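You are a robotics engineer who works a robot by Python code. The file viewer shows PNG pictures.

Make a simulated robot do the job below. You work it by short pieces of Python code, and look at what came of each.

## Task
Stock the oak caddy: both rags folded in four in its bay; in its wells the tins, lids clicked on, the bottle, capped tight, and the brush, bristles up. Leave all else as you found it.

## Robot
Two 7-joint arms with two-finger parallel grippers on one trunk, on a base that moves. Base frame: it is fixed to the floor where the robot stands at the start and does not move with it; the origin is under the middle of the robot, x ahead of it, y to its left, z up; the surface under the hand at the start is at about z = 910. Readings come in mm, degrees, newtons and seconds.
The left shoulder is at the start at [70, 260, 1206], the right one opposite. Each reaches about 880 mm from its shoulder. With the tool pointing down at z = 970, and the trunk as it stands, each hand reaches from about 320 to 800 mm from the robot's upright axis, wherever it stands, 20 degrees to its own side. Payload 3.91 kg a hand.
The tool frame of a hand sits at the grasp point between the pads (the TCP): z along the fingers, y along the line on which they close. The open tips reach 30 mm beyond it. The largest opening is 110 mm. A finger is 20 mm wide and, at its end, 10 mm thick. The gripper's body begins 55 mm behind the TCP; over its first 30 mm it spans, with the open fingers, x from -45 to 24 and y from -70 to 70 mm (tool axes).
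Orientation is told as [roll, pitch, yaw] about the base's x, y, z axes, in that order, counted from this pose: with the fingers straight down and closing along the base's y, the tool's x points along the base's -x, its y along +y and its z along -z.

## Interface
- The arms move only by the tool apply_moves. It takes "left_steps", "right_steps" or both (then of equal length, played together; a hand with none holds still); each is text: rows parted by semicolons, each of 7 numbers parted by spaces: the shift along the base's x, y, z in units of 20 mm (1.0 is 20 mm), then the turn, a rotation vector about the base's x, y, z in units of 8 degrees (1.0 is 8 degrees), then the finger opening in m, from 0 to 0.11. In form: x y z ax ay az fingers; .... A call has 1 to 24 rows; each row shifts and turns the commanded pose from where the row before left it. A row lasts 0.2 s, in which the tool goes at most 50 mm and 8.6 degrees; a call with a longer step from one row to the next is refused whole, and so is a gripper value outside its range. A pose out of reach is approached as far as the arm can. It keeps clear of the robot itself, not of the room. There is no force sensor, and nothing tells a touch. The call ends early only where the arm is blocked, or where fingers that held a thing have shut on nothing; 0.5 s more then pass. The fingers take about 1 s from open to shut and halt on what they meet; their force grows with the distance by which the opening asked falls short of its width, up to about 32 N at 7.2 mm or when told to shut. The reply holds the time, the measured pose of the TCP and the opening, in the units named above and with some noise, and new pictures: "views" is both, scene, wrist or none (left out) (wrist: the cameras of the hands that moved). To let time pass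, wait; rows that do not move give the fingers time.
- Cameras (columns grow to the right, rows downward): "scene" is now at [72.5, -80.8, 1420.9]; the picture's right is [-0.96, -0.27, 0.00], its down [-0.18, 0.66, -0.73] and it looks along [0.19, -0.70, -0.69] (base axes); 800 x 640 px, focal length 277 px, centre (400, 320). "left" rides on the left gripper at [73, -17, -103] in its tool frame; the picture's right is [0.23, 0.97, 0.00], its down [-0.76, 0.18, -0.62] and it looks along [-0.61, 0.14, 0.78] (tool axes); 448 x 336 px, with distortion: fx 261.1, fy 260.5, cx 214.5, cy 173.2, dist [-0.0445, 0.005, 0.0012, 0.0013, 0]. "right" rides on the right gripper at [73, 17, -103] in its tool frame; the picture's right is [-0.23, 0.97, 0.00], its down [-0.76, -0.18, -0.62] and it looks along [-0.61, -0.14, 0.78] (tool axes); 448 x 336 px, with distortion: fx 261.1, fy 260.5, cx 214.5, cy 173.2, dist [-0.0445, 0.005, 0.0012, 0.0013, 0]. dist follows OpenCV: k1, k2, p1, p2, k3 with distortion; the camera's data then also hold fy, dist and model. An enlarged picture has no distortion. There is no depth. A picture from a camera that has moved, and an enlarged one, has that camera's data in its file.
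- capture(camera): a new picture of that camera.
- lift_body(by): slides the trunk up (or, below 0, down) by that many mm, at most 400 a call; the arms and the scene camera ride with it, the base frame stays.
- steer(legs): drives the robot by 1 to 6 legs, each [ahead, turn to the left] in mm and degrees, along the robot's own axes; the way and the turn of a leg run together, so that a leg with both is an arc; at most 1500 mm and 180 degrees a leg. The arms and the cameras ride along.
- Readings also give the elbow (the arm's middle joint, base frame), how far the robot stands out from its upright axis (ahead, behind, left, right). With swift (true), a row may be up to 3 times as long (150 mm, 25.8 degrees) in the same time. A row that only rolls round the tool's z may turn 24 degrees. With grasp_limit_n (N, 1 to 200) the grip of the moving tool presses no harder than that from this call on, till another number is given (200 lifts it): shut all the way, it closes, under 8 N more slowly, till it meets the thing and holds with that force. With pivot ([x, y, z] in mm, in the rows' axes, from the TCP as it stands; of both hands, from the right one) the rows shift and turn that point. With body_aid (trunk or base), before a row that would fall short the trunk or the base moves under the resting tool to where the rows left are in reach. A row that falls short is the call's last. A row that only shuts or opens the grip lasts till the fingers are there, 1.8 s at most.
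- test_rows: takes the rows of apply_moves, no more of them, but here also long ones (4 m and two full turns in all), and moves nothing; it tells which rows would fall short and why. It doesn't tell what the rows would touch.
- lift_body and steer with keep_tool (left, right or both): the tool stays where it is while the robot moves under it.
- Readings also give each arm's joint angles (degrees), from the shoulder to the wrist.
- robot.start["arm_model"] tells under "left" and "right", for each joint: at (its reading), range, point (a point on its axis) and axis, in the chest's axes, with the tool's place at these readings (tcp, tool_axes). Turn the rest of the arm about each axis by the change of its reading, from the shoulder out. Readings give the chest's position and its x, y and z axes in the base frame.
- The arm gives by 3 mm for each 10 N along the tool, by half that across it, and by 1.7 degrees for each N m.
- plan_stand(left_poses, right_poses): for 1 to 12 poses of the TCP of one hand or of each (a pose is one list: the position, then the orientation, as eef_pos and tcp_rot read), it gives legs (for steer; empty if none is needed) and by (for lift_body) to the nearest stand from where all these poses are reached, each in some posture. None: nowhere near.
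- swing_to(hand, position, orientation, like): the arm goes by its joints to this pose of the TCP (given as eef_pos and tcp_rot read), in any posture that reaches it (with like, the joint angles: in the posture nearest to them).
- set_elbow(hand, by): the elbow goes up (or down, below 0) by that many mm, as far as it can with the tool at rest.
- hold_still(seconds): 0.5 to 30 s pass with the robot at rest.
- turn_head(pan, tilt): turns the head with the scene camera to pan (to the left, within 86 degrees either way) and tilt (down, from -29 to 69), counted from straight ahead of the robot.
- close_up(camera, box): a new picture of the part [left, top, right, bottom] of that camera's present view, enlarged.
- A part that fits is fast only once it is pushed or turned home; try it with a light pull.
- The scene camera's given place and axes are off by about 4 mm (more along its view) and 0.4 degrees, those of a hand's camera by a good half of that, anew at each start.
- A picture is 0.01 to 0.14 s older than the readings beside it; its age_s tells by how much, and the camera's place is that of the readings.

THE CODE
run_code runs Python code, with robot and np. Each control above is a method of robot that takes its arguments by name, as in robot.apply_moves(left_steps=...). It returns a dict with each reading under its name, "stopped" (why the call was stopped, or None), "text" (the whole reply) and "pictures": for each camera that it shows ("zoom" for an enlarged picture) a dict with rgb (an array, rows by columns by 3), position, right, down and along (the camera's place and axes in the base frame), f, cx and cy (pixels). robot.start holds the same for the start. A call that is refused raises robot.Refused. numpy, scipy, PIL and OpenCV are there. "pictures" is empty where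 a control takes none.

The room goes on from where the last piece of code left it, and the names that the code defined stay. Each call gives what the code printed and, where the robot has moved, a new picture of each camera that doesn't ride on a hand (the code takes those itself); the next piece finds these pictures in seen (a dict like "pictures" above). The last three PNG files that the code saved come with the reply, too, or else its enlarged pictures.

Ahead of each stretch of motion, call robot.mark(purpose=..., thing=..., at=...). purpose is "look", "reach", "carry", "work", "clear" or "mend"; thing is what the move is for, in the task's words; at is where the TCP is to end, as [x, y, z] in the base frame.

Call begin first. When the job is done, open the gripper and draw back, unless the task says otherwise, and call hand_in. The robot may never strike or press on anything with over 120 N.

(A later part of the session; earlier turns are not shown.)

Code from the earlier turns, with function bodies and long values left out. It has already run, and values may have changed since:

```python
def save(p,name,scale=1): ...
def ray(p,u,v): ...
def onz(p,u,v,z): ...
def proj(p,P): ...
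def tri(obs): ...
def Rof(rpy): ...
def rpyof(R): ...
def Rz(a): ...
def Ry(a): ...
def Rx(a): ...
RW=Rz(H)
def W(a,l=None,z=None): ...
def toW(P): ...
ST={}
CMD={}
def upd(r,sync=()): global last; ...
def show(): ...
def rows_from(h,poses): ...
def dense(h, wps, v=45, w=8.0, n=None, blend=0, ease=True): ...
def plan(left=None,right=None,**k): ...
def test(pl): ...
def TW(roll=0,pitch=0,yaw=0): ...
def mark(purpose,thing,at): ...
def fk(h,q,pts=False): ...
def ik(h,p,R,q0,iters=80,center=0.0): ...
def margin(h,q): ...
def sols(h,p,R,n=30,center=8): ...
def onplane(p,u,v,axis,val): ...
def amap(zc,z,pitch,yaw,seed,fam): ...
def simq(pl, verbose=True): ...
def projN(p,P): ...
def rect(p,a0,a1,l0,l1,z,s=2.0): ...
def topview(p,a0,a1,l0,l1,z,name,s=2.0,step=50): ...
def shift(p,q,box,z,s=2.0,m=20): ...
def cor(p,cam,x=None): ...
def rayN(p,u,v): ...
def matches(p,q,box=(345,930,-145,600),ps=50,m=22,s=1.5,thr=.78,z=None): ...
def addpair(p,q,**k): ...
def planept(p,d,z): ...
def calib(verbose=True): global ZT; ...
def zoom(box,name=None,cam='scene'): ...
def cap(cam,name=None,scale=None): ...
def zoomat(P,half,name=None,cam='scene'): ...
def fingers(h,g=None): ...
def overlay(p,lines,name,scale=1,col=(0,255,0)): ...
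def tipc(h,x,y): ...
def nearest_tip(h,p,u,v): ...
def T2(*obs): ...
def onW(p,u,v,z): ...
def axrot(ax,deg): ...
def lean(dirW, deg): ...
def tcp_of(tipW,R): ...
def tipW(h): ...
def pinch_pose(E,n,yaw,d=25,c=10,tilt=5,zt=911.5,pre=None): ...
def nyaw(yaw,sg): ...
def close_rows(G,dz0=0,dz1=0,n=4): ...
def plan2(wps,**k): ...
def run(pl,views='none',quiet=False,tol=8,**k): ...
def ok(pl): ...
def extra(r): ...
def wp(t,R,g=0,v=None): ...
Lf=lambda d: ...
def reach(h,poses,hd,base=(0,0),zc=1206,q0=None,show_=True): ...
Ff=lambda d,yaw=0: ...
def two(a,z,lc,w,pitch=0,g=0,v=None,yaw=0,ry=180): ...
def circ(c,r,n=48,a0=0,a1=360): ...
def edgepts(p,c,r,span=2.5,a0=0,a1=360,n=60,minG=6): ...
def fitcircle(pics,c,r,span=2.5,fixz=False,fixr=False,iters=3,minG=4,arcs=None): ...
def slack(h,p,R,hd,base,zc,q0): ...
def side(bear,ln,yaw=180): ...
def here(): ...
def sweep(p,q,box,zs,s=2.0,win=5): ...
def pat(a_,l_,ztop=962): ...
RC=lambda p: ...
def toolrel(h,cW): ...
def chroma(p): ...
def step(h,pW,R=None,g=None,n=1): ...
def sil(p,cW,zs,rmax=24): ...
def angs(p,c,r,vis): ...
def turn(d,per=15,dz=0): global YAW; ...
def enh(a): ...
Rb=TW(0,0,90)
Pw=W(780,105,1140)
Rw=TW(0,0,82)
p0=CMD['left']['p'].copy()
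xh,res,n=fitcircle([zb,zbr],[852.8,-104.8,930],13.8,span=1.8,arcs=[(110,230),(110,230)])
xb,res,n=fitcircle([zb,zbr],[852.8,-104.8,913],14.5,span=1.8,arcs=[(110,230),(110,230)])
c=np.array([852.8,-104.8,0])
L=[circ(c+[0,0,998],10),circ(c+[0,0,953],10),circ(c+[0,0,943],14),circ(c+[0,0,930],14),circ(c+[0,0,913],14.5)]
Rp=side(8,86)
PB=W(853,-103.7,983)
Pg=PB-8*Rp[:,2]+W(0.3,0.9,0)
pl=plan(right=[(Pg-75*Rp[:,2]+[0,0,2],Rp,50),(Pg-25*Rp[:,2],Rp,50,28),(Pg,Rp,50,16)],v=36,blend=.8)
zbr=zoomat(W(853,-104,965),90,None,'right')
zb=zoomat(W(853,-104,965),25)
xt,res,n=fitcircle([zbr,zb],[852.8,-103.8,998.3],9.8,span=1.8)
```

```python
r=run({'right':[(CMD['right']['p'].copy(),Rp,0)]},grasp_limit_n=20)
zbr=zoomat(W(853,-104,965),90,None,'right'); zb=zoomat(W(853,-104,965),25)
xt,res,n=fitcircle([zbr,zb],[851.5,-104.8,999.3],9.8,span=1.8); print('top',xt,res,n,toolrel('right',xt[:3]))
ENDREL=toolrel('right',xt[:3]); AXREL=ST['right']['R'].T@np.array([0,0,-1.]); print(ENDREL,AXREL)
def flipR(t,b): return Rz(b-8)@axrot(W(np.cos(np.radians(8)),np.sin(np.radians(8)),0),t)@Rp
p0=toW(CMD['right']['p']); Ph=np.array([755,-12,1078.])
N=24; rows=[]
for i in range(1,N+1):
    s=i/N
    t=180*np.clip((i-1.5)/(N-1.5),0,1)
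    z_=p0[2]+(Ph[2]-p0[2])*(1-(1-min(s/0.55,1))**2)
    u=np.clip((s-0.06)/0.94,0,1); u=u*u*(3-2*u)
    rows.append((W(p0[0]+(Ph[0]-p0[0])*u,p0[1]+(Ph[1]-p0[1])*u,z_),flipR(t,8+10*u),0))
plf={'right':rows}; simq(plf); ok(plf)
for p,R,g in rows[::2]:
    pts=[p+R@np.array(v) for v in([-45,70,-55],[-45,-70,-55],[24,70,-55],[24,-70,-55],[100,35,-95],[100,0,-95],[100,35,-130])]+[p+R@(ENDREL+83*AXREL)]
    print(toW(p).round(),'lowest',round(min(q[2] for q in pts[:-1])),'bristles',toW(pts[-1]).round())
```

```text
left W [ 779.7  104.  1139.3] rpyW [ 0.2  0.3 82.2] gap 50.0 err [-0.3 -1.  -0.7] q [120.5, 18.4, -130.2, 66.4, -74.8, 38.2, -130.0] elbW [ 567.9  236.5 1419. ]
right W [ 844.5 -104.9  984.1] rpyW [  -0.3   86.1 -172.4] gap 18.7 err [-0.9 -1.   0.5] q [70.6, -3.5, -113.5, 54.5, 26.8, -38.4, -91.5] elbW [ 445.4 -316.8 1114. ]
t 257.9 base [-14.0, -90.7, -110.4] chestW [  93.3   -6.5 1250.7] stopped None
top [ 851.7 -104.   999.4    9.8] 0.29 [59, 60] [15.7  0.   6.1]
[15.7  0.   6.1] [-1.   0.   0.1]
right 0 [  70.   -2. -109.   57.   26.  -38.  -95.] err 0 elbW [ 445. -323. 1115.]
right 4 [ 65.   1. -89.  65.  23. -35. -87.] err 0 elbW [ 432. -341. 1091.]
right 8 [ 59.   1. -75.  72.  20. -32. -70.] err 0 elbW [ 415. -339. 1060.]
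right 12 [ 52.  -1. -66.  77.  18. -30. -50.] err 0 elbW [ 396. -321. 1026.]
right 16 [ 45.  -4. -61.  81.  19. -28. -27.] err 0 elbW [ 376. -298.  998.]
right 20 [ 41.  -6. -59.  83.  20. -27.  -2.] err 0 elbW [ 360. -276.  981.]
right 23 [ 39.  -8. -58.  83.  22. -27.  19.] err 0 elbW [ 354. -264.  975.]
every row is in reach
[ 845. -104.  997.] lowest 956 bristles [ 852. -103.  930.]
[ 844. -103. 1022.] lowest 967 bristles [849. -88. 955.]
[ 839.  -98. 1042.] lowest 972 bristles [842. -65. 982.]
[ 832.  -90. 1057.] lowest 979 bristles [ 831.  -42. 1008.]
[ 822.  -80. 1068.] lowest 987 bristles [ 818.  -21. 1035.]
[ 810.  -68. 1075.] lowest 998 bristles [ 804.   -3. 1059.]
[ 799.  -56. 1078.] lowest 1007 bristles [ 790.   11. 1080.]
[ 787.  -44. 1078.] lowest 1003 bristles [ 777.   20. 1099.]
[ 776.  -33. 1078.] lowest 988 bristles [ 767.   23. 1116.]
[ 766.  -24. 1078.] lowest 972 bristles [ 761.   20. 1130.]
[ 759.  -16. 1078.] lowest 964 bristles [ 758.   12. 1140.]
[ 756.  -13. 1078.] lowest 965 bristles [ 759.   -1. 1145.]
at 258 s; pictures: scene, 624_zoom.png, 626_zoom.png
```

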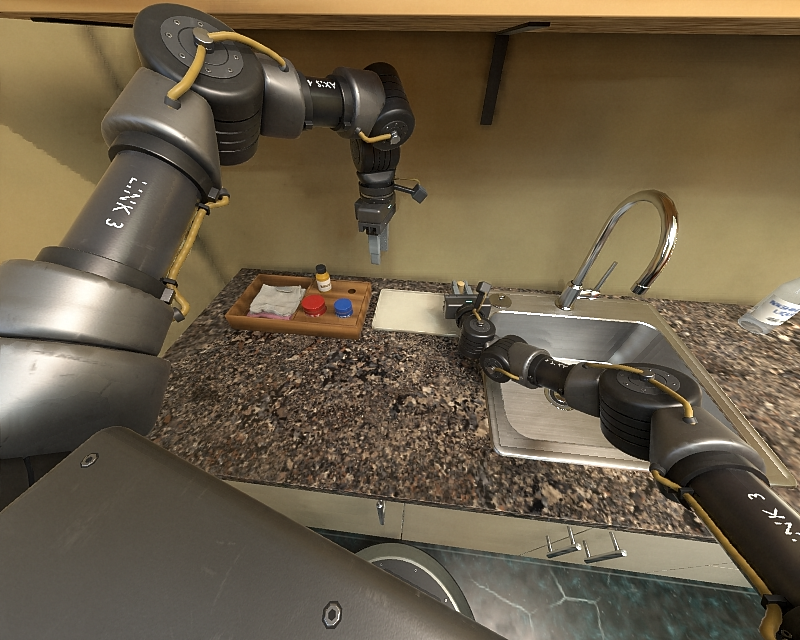

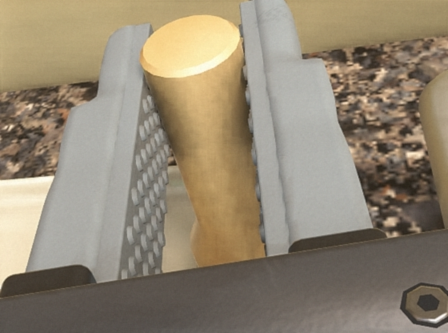

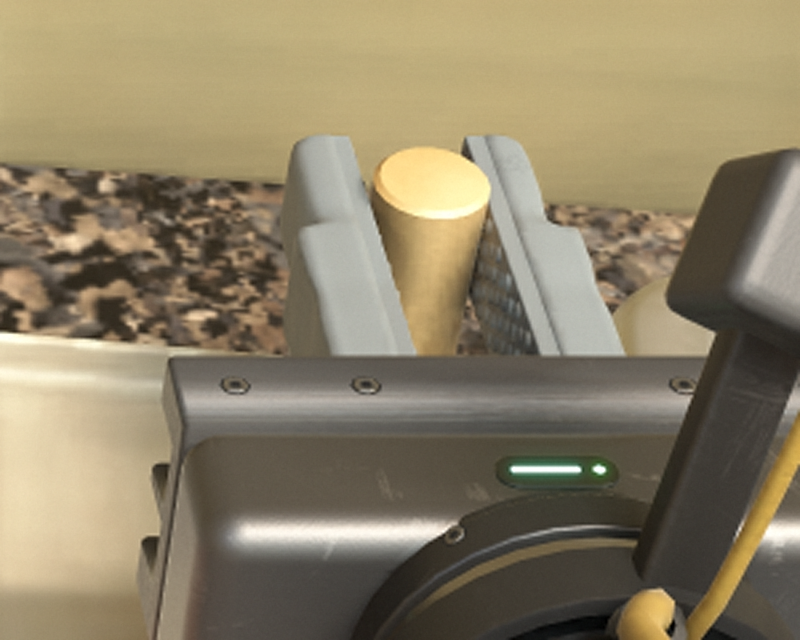

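```python
mark('carry','brush, turned bristles up, to the left hand',W(Ph))
r=run({'right':rows[:13]})
ez=last['right elbow'][2] if 'right elbow' in last else None
print([k for k in last if 'elbow' in k], ez)
```

```text
left W [ 779.6  104.3 1139.3] rpyW [ 0.2  0.3 82.2] gap 50.0 err [-0.4 -0.7 -0.7] q [120.4, 18.5, -130.1, 66.4, -74.8, 38.1, -129.9] elbW [ 567.8  236.5 1420. ]
right W [ 798.2  -57.3 1079. ] rpyW [-90.3  -2.  107.3] gap 18.7 err [-0.4 -1.   1. ] q [55.8, 1.0, -73.6, 77.3, 21.0, -31.7, -42.8] elbW [ 406.1 -336.6 1046. ]
t 260.9 base [-14.0, -90.7, -110.4] chestW [  93.2   -6.2 1251.4] stopped None
['left_elbow', 'right_elbow'] None
at 261 s; pictures: scene
```

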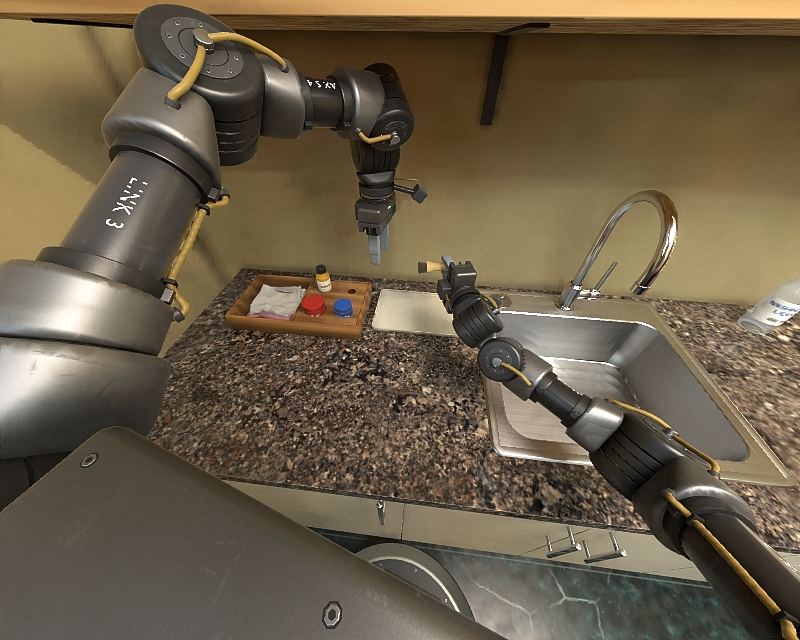

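```python
r=run({'right':rows[13:19]})
ez=last['right_elbow'][2]; print(ez)
if ez>1020:
    r=run({'right':rows[19:]})
zb=zoomat(W(760,-10,1110),35,'zb.png'); pl_=cap('left','pl.png'); pr=cap('right','pr.png')
```

```text
left W [ 779.5  104.3 1139.4] rpyW [ 0.2  0.3 82.2] gap 50.0 err [-0.5 -0.7 -0.6] q [120.5, 18.4, -130.2, 66.3, -74.9, 38.3, -130.1] elbW [ 568.   235.5 1419. ]
right W [ 766.   -24.4 1078.9] rpyW [-94.8 -50.1 113.1] gap 18.7 err [-0.4 -0.9  0.9] q [43.2, -4.9, -59.8, 82.2, 19.2, -27.5, -14.2] elbW [ 367.3 -288.1  988. ]
t 262.5 base [-14.0, -90.7, -110.4] chestW [  93.1   -6.2 1250.2] stopped None
988.0
at 263 s; pictures: scene, zb.png, pl.png, pr.png
```

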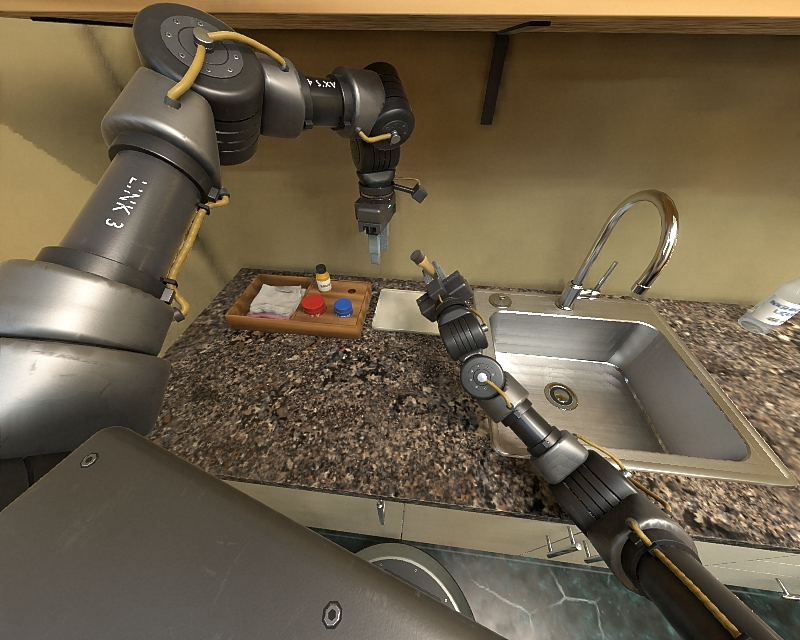

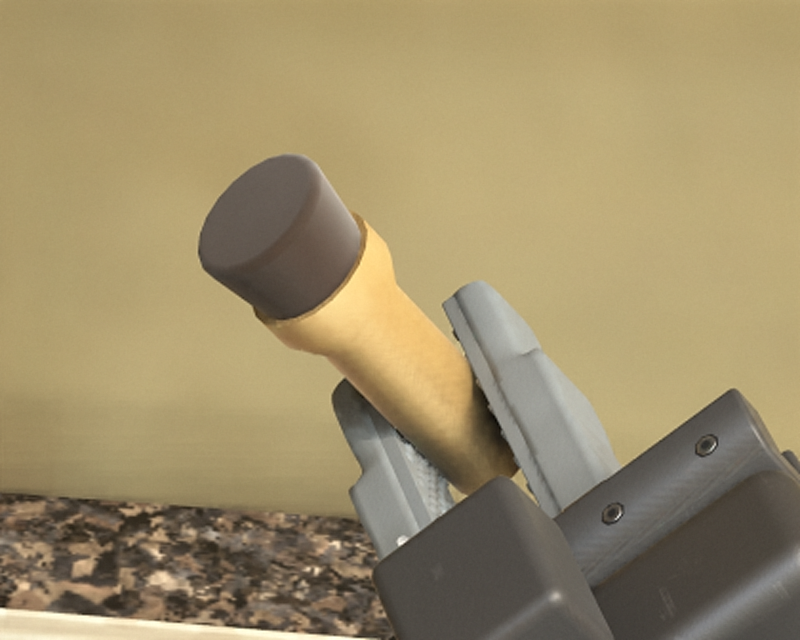

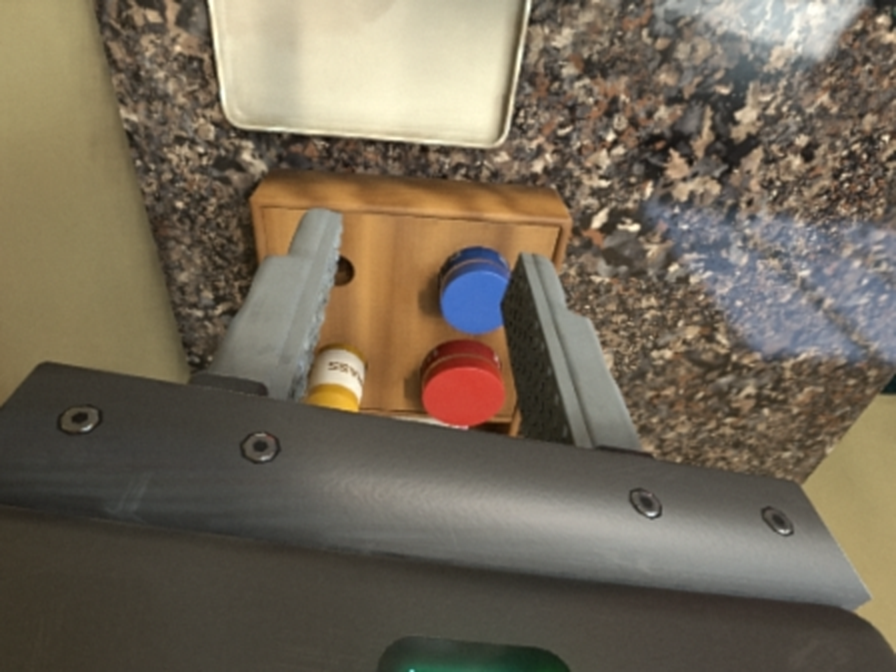

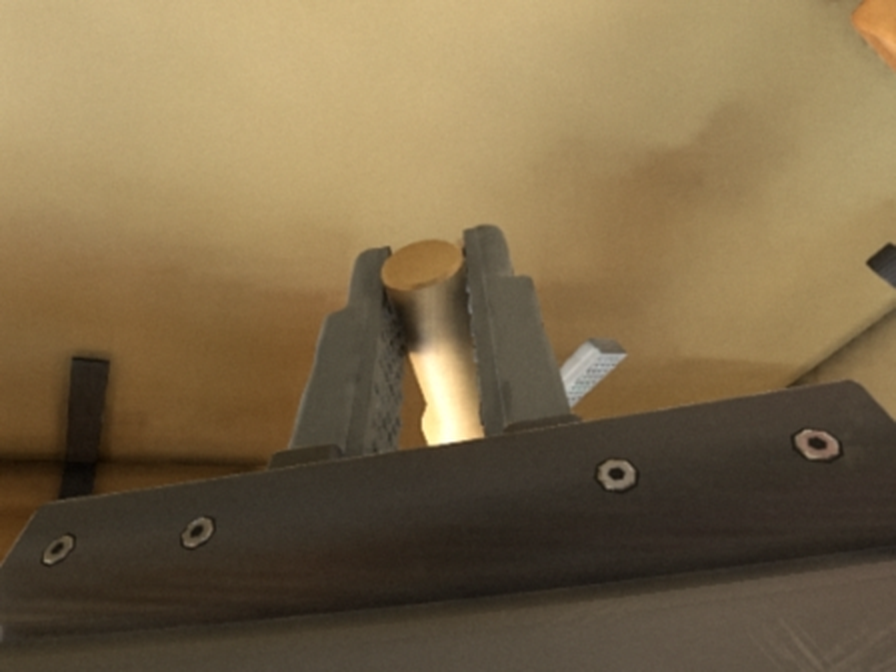

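```python
mark('carry','brush, turned bristles up; elbow kept clear of the counter',W(Ph))
r=robot.set_elbow(hand='right',by=110); upd(r); print(extra(r)); show()
if last['right_elbow'][2]>1070:
    r=run({'right':rows[19:]})
zb=zoomat(W(760,-10,1110),35,'zb.png')
```

```text
[]
left W [ 779.8  104.1 1139.1] rpyW [ 0.2  0.3 82.2] gap 50.0 err [-0.2 -0.9 -0.9] q [120.4, 18.5, -130.1, 66.5, -74.7, 38.1, -129.9] elbW [ 567.9  236.5 1420. ]
right W [ 766.3  -24.8 1078. ] rpyW [-94.7 -49.9 113. ] gap 18.7 err [-0.1 -1.2  0. ] q [67.3, 1.3, -98.8, 80.3, 35.5, -38.9, 19.9] elbW [ 435.1 -344.9 1100.9]
t 263.9 base [-14.0, -90.7, -110.4] chestW [  93.3   -6.4 1251.7] stopped None
left W [ 779.6  104.  1139.3] rpyW [ 0.2  0.3 82.2] gap 50.0 err [-0.4 -1.  -0.7] q [120.4, 18.4, -130.2, 66.4, -74.8, 38.2, -130.0] elbW [ 567.9  236.5 1419. ]
right W [ 754.5  -13.4 1078.7] rpyW [ 177.7  -85.8 -159.9] gap 18.7 err [-0.5 -1.4  0.7] q [57.3, -1.0, -86.4, 81.7, 36.3, -35.9, 43.6] elbW [ 410.8 -322.1 1048. ]
t 265.4 base [-14.0, -90.7, -110.4] chestW [  93.3   -6.6 1250.8] stopped None
at 265 s; pictures: scene, zb.png
```

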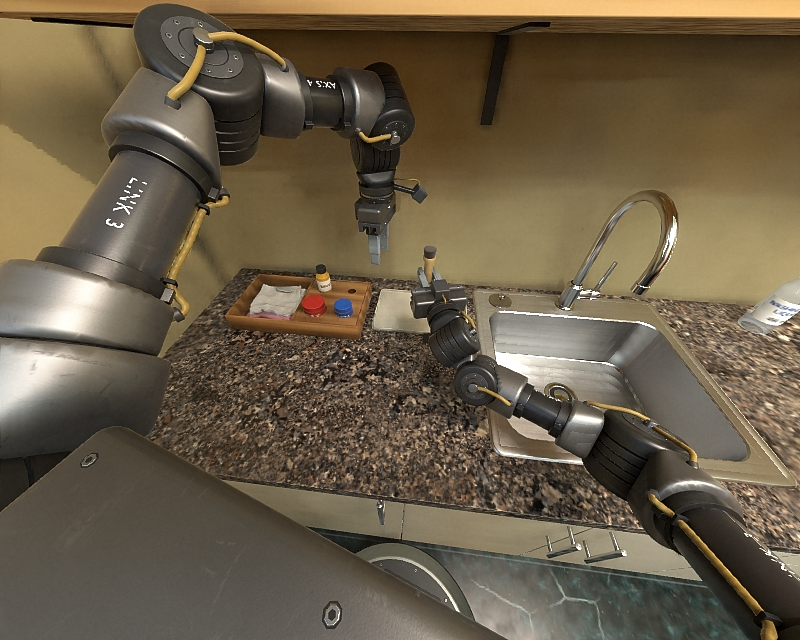

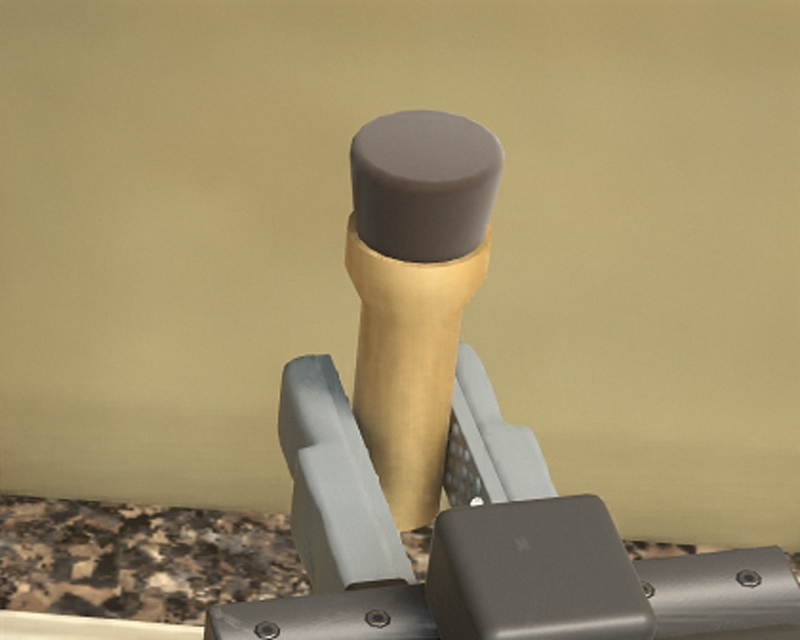

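```python
s=ST['right']; eW=toW(s['p']+s['R']@ENDREL); ax=RW.T@(s['R']@AXREL); print(eW,ax)
zr=zoomat(W(eW+[0,0,15]),90,None,'right')
xe,res,n=fitcircle([zr],eW,9.8,span=1.5,fixr=True); print('end',xe,res,n)
print('top',fitcircle([zb],eW+83*ax,14.3,span=2,fixz=True),fitcircle([zb],eW+83*ax,14.3,span=2,fixr=True))
L=[circ(eW,10),circ(eW+48*ax,10),circ(eW+57*ax,14),circ(eW+66*ax,14),circ(eW+83*ax,14.5)]
overlay(zb,L,'zb.png',1.4); overlay(zr,L,'zr.png',2)
```

```text
[ 761.3  -11.1 1063.5] [-0. -0.  1.]
end [ 762.4  -10.5 1064.3    9.8] 0.22 [38]
top (array([ 763.7,  -10.9, 1146.5,   14.7]), 0.23, [23]) (array([ 745.9,  -10.8, 1156.6,   14.3]), 0.22, [24])
at 265 s; pictures: zb.png, zr.png
```

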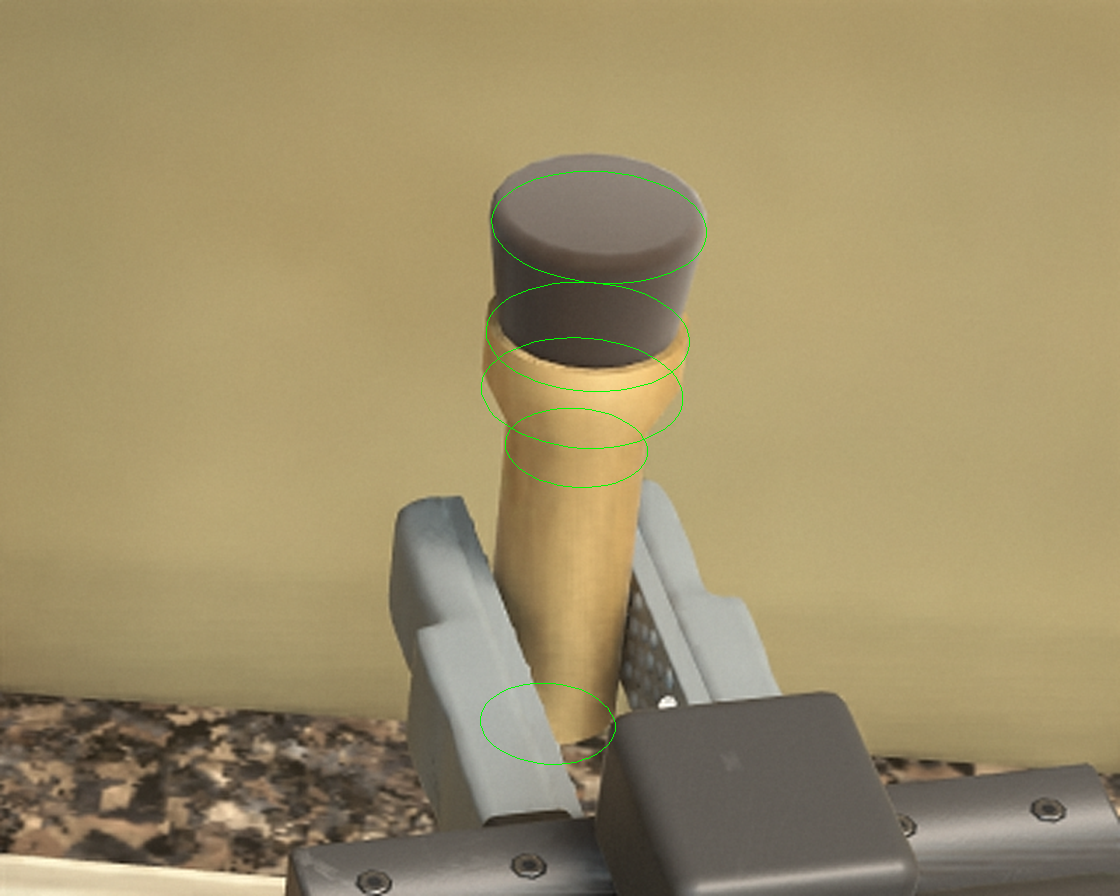

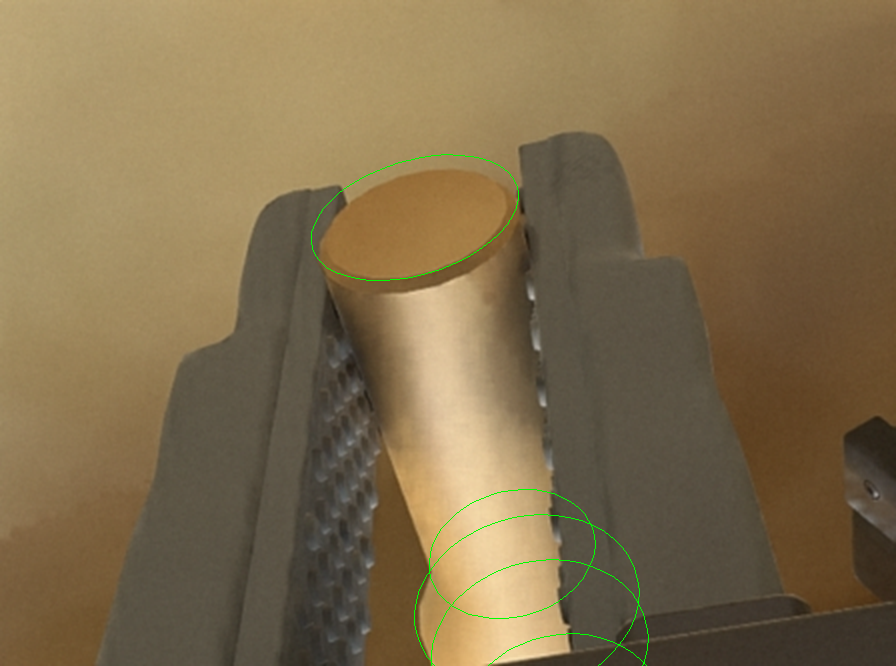

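```python
Pl=W(762.4,-9.8,1147)
mark('reach','brush (its head, from the right hand)',Pl)
pl=plan(left=[(W(766.5,20,1147),Rw,50),(Pl,Rw,50,15)],v=30,blend=.6)
if ok(pl): r=run(pl)
zl=zoomat(W(762,-11,1130),75,None,'left'); zb=zoomat(W(760,-10,1115),30)
x,res,n=fitcircle([zl,zb],[762,-10.8,1149],14.3,span=2.5); print('top',x,res,n,toolrel('left',x[:3]))
x1,res,n=fitcircle([zl],[762,-10.8,1149],14.3,span=2.5,fixz=True); print('top L',x1,res,n,toolrel('left',x1[:3]))
overlay(zl,[circ(x1[:3],x1[3]),circ([762,-10.8,1065.5],10)],'zl.png',2); overlay(zb,[circ(x1[:3],x1[3])],'zb.png',1.2)
```

```text
every row is in reach
left W [ 762.6  -10.7 1147.1] rpyW [ 0.2  0.3 82.3] gap 50.0 err [ 0.2 -0.9  0.1] q [119.4, 3.7, -131.1, 58.1, -72.8, 45.2, -122.3] elbW [ 557.1  140.  1418. ]
right W [ 754.6  -13.  1078.5] rpyW [-179.7  -85.8 -162.5] gap 18.7 err [-0.4 -1.   0.5] q [57.4, -1.0, -86.4, 81.7, 36.3, -36.0, 43.5] elbW [ 411.8 -322.  1048. ]
t 267.2 base [-14.0, -90.7, -110.4] chestW [  93.3   -6.5 1249.9] stopped None
top [ 764.5   -9.6 1146.5   14.9] 0.2 [55, 27] [-1.3 -1.7  0.6]
top L [ 764.6  -11.3 1149.    14.4] 0.08 [55] [ 0.4 -2.  -1.9]
at 267 s; pictures: scene, zl.png, zb.png
```

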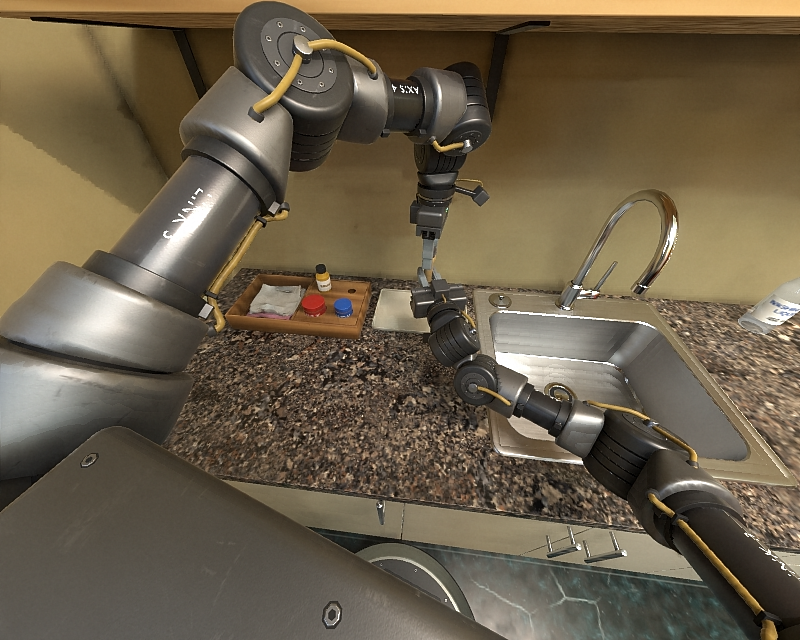

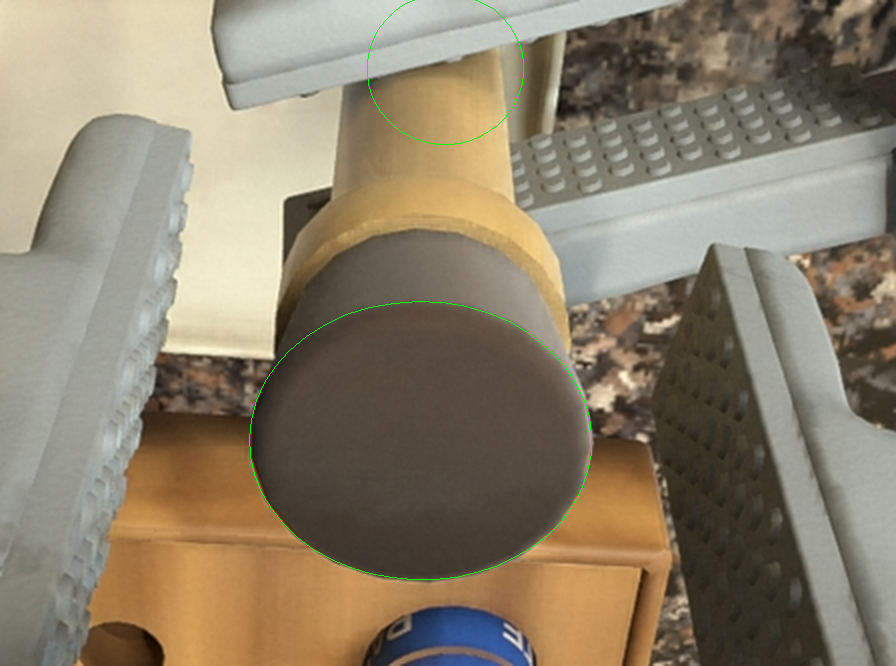

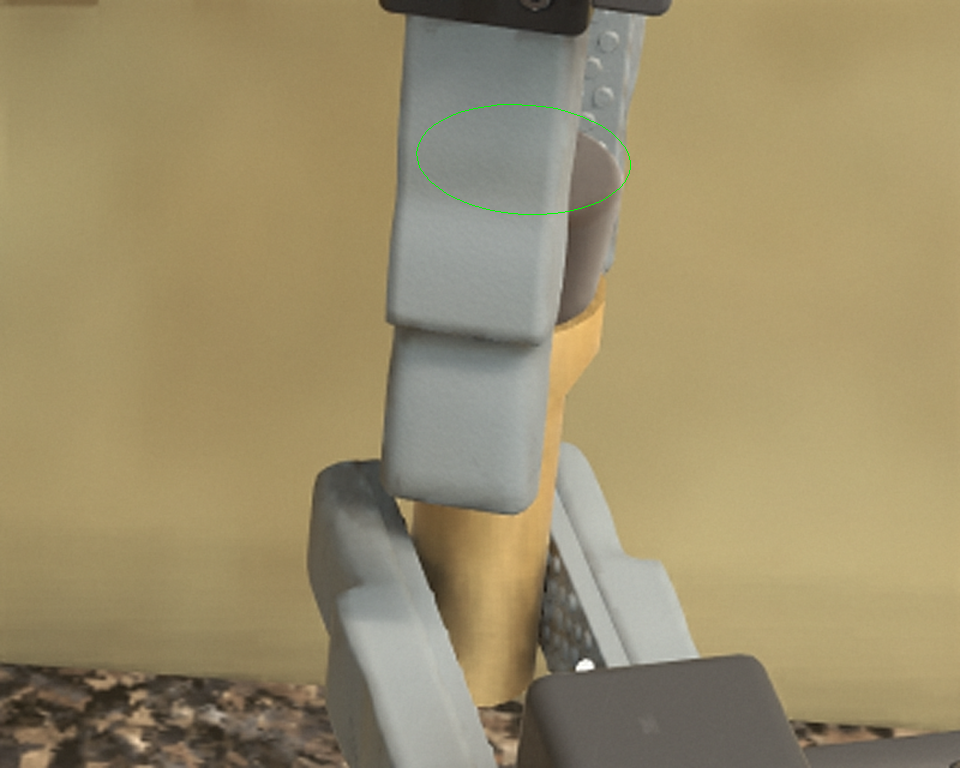

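```python
Pl2=Pl+W(1.2,0.5,0)
r=run({'left':[(Pl2,Rw,44),(Pl2,Rw,0)]},grasp_limit_n=15)
zl=zoomat(W(762,-11,1130),75,None,'left'); save(zl,'zl.png',2); zb=zoomat(W(760,-10,1115),30,'zb.png')
```

```text
left W [ 763.7   -9.8 1146.9] rpyW [-0.1  0.2 82.1] gap 28.1 err [ 0.1 -0.5 -0.1] q [119.4, 3.8, -131.2, 58.2, -72.6, 44.9, -122.4] elbW [ 557.1  140.  1418. ]
right W [ 754.7  -13.1 1078.3] rpyW [ 179.6  -85.9 -161.9] gap 18.7 err [-0.3 -1.1  0.3] q [57.4, -1.0, -86.4, 81.6, 36.3, -36.0, 43.6] elbW [ 411.8 -322.  1048. ]
t 269.0 base [-14.0, -90.7, -110.4] chestW [  93.1   -6.4 1249.9] stopped None
at 269 s; pictures: scene, zl.png, zb.png
```

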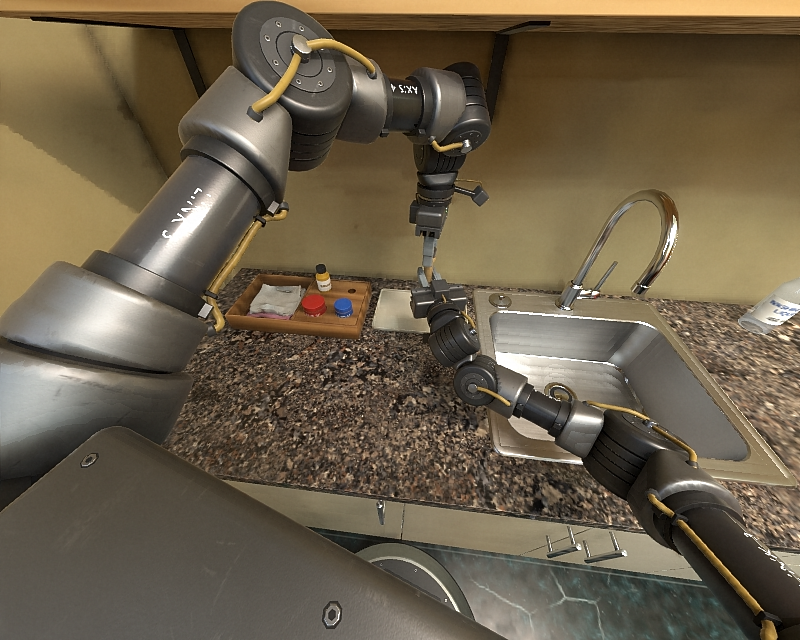

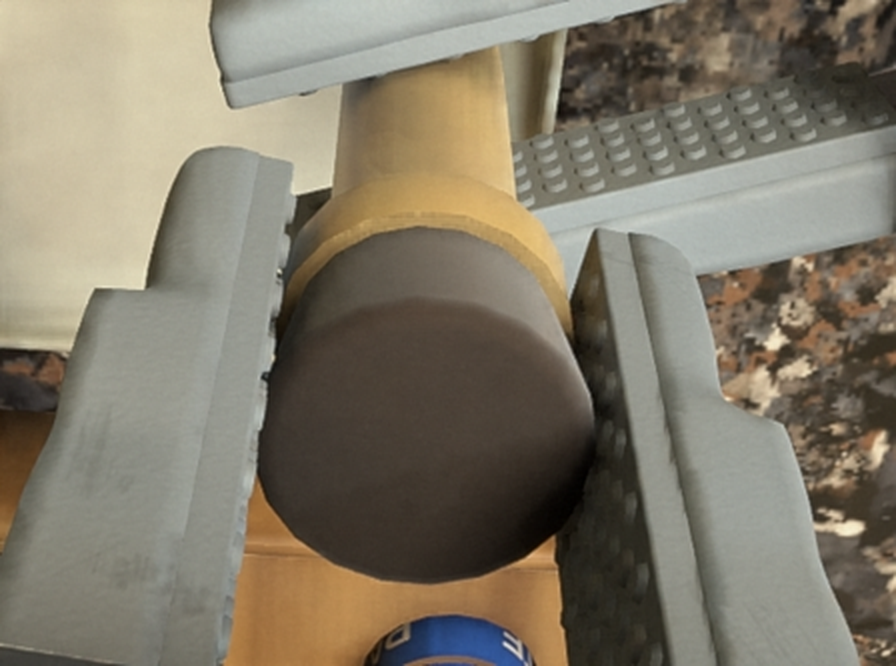

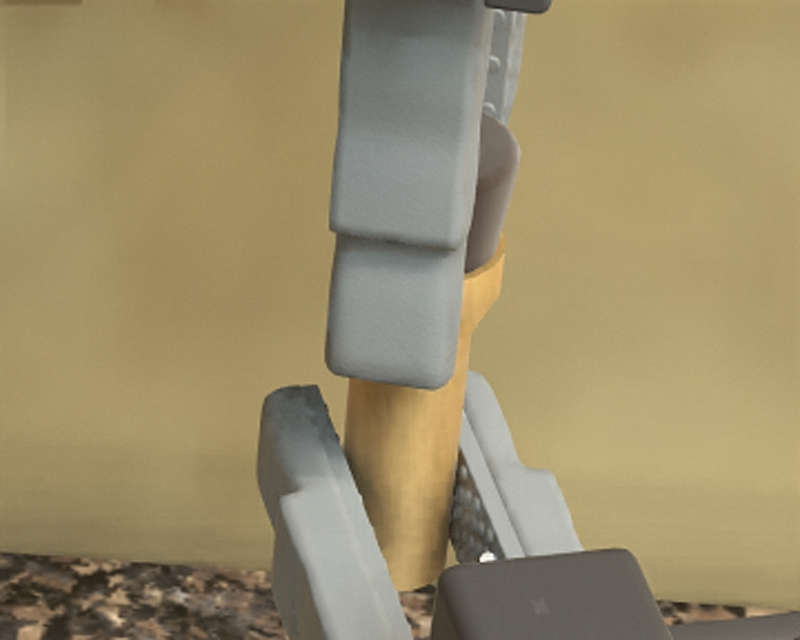

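```python
pR=CMD['right']['p'].copy(); RR=CMD['right']['R']
pe=W(672,-58,1112)
mark('clear','brush',pe)
g0=CMD['right']['g']; CMD['right']['g']=55
pl=plan(right=[(pR-36*RR[:,2]+[0,0,4],RR,55,22),(pe,RR,55)],v=30,blend=.6)
pl['right']=[(pR,RR,55)]+pl['right']
simq(pl)
if ok(pl): r=run(pl)
zl=zoomat(W(762,-11,1110),75,None,'left'); zb=zoomat(W(763,-10,1100),30); pr=cap('right','pr.png')
s=ST['left']; eW=toW(s['p']+s['R']@np.array([0,0,82.])); print(eW)
overlay(zl,[circ(eW,10)],'zl.png',2); overlay(zb,[circ(eW,10)],'zb.png',1.2)
```

```text
right 0 [ 57.  -1. -85.  82.  36. -36.  43.] err 0 elbW [ 410. -321. 1046.]
right 4 [ 53.   7. -84. 104.  43. -44.  28.] err 0 elbW [ 382. -370. 1022.]
right 5 [ 52.   8. -82. 107.  44. -45.  26.] err 0 elbW [ 377. -376. 1018.]
every row is in reach
left W [ 764.   -10.  1146.4] rpyW [-0.1  0.2 82.1] gap 28.1 err [ 0.4 -0.7 -0.6] q [119.3, 3.9, -131.1, 58.3, -72.5, 44.7, -122.3] elbW [ 557.  141. 1419.]
right W [ 671.6  -59.1 1112.8] rpyW [ 179.7  -86.1 -161.8] gap 54.7 err [-0.4 -1.1  0.8] q [56.0, 8.9, -88.3, 107.1, 47.9, -47.0, 28.8] elbW [ 389.6 -384.4 1040. ]
t 271.2 base [-14.0, -90.7, -110.4] chestW [  93.4   -6.6 1250.5] stopped None
[ 764.1  -10.3 1064.4]
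at 271 s; pictures: scene, pr.png, zl.png, zb.png
```

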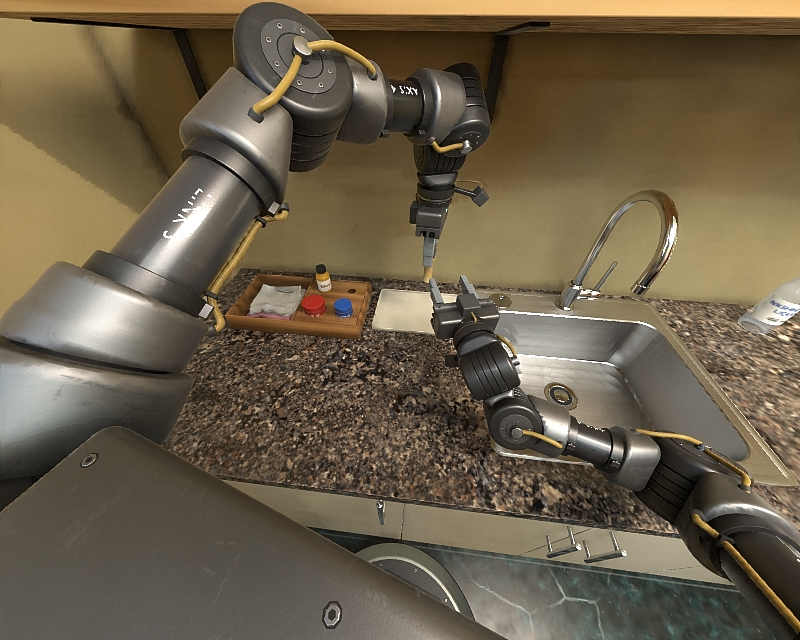

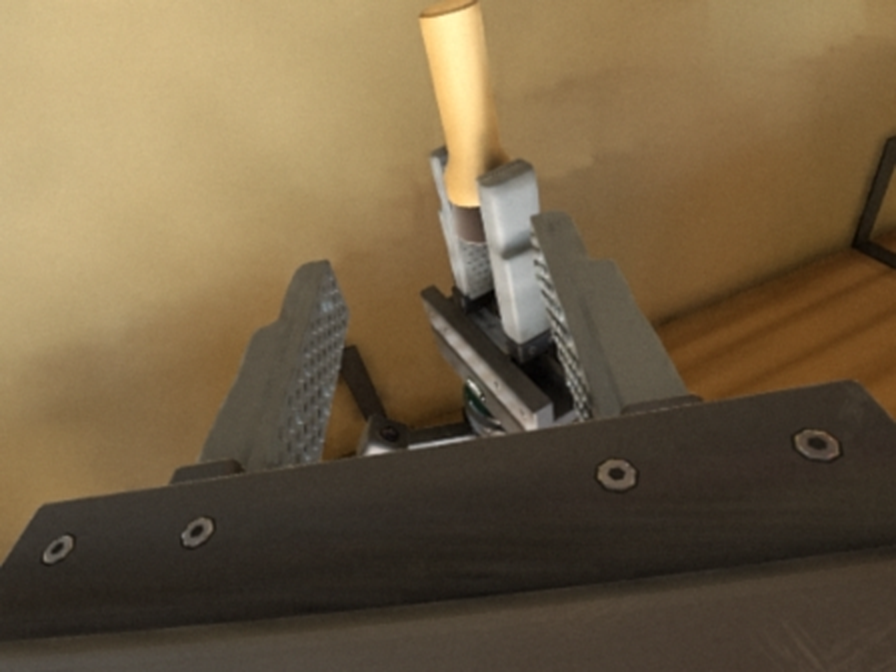

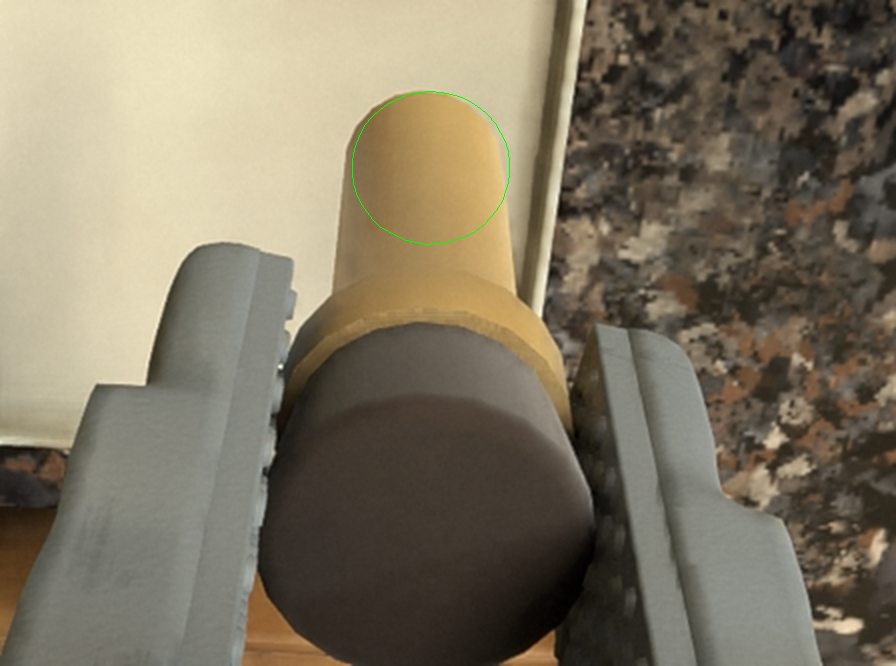

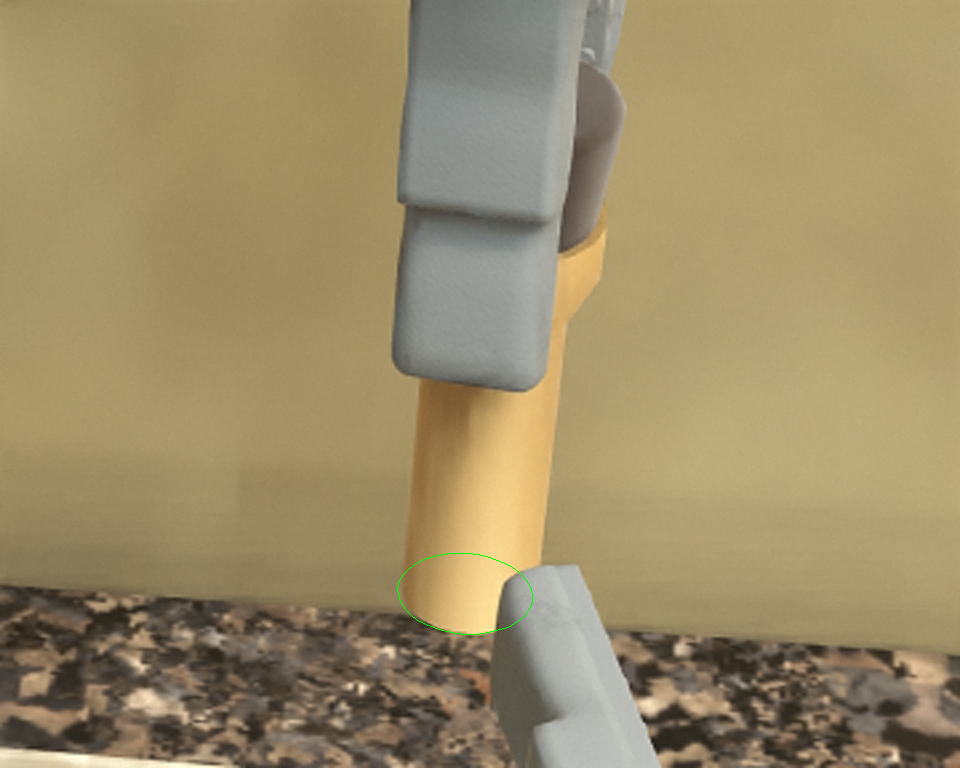

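```python
Rq=TW(0,0,88)
mark('carry','brush into its well, bristles up',W(828,201.9,1022))
pl=plan(left=[(W(815,150,1082),TW(0,0,86),0),(W(827,197,1062),Rq,0,28),(W(828,201.9,1046),Rq,0,14)],v=36,blend=.8)
if ok(pl): r=run(pl)
s=ST['left']; eW=toW(s['p']+s['R']@np.array([0.7,-0.9,82.])); print(eW)
zl=zoomat(W(828,201,968),45,None,'left'); zs=zoomat(W(828,201,972),18)
L=[circ(eW,9.9),circ([828.9,201.3,956],11.5)]
overlay(zl,L,'zl.png',2); overlay(zs,L,'zs.png',1.3)
```

```text
every row is in reach
left W [ 827.9  200.9 1045.5] rpyW [-0.2  0.1 88. ] gap 28.1 err [-0.1 -1.  -0.5] q [110.5, 24.7, -136.7, 56.9, -67.1, 35.7, -135.1] elbW [ 590.6  272.9 1353. ]
right W [ 671.8  -59.1 1112.6] rpyW [ 179.8  -86.  -161.9] gap 54.7 err [-0.2 -1.1  0.6] q [56.0, 8.9, -88.3, 107.0, 47.9, -46.8, 28.9] elbW [ 389.6 -384.4 1040. ]
t 273.6 base [-14.0, -90.7, -110.4] chestW [  93.4   -6.5 1250.8] stopped None
[829.  200.  963.5]
at 274 s; pictures: scene, zl.png, zs.png
```

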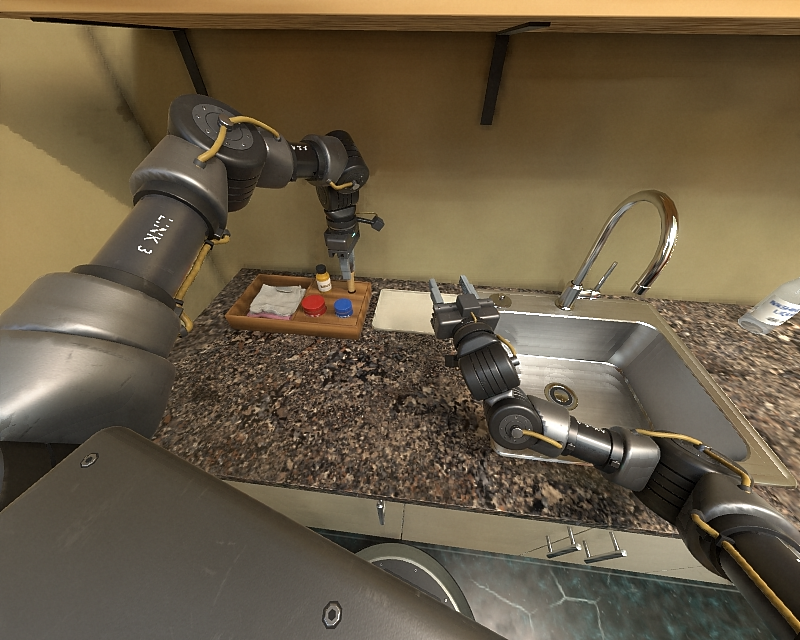

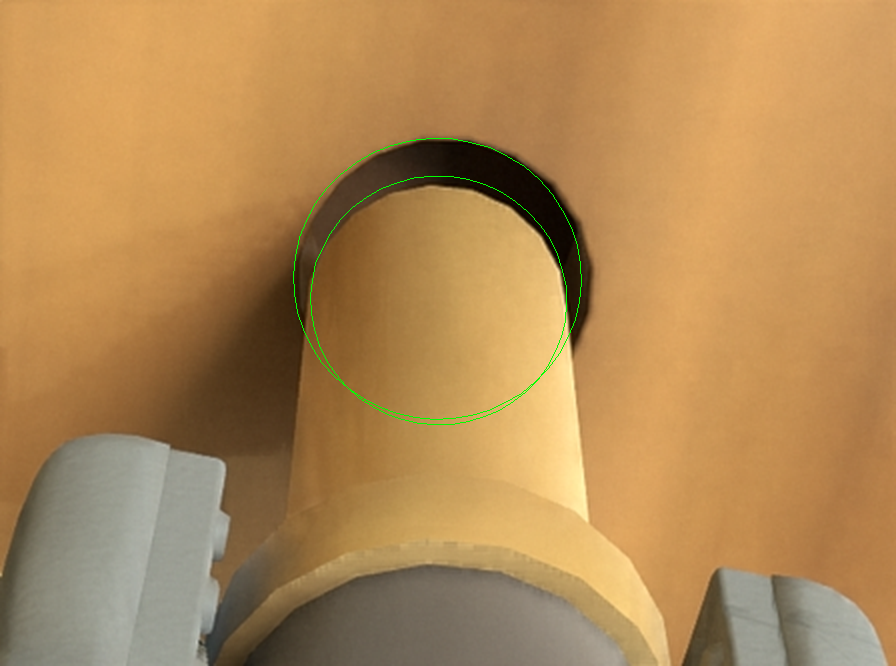

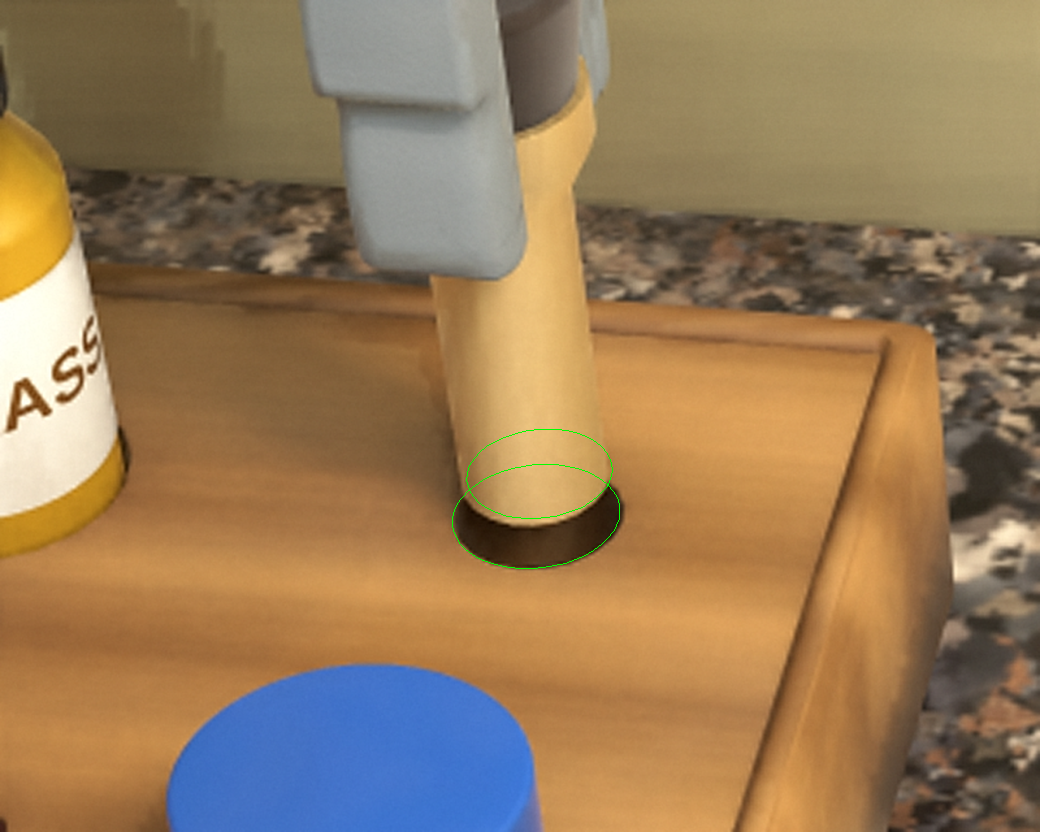

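```python
xw,res,n=fitcircle([zl,zs],[828.3,201.2,956.3],11.6,span=1.2,arcs=[(190,350),(130,280)]); print('well',xw,res,n)
xf,res,n=fitcircle([zl,zs],[829,201,962],9.9,span=1.2,arcs=[(215,325),(145,260)],fixr=True); print('end',xf,res,n)
d=xw[:2]-xf[:2]; print(d)
assert np.linalg.norm(d)<1.6
a_,l_=828+d[0],201.9+d[1]
r=run({'left':[(W(a_,l_,1043),Rq,0),(W(a_,l_,1039),Rq,0),(W(a_,l_,1034),Rq,0)]})
e=ST['left']['p'][2]-CMD['left']['p'][2]
zend=1046-(xf[2]-xw[2])-18+0.3; print(zend)
if e<0.4:
    r=step('left',(a_,l_,zend),n=3)
zl=zoomat(W(828,201,975),60,None,'left'); save(zl,'zl.png',2); zs=zoomat(W(828,220,985),28,'zs.png')
```

```text
well [828.3 200.8 956.3  11.3] 0.12 [60, 60]
end [828.9 201.1 962.2   9.9] 0.12 [60, 60]
[-0.6 -0.2]
left W [ 827.4  200.8 1032.7] rpyW [-0.2  0.1 88. ] gap 28.1 err [-0.  -0.8 -1.3] q [108.2, 25.5, -133.0, 55.9, -69.1, 32.8, -136.7] elbW [ 593.3  276.1 1340. ]
right W [ 671.6  -59.1 1112.6] rpyW [ 179.7  -86.  -161.8] gap 54.7 err [-0.4 -1.1  0.6] q [56.0, 8.9, -88.3, 107.0, 47.9, -46.8, 28.8] elbW [ 389.6 -384.4 1040. ]
t 274.8 base [-14.0, -90.7, -110.4] chestW [  93.3   -6.5 1250.7] stopped None
1022.3781904268096
cmd z 1022.4  meas [ 827.   201.2 1022.6] err [-0.4 -0.5  0.2] rpy [-0.2  0.  88. ] gap 28.1
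at 276 s; pictures: scene, zl.png, zs.png
```

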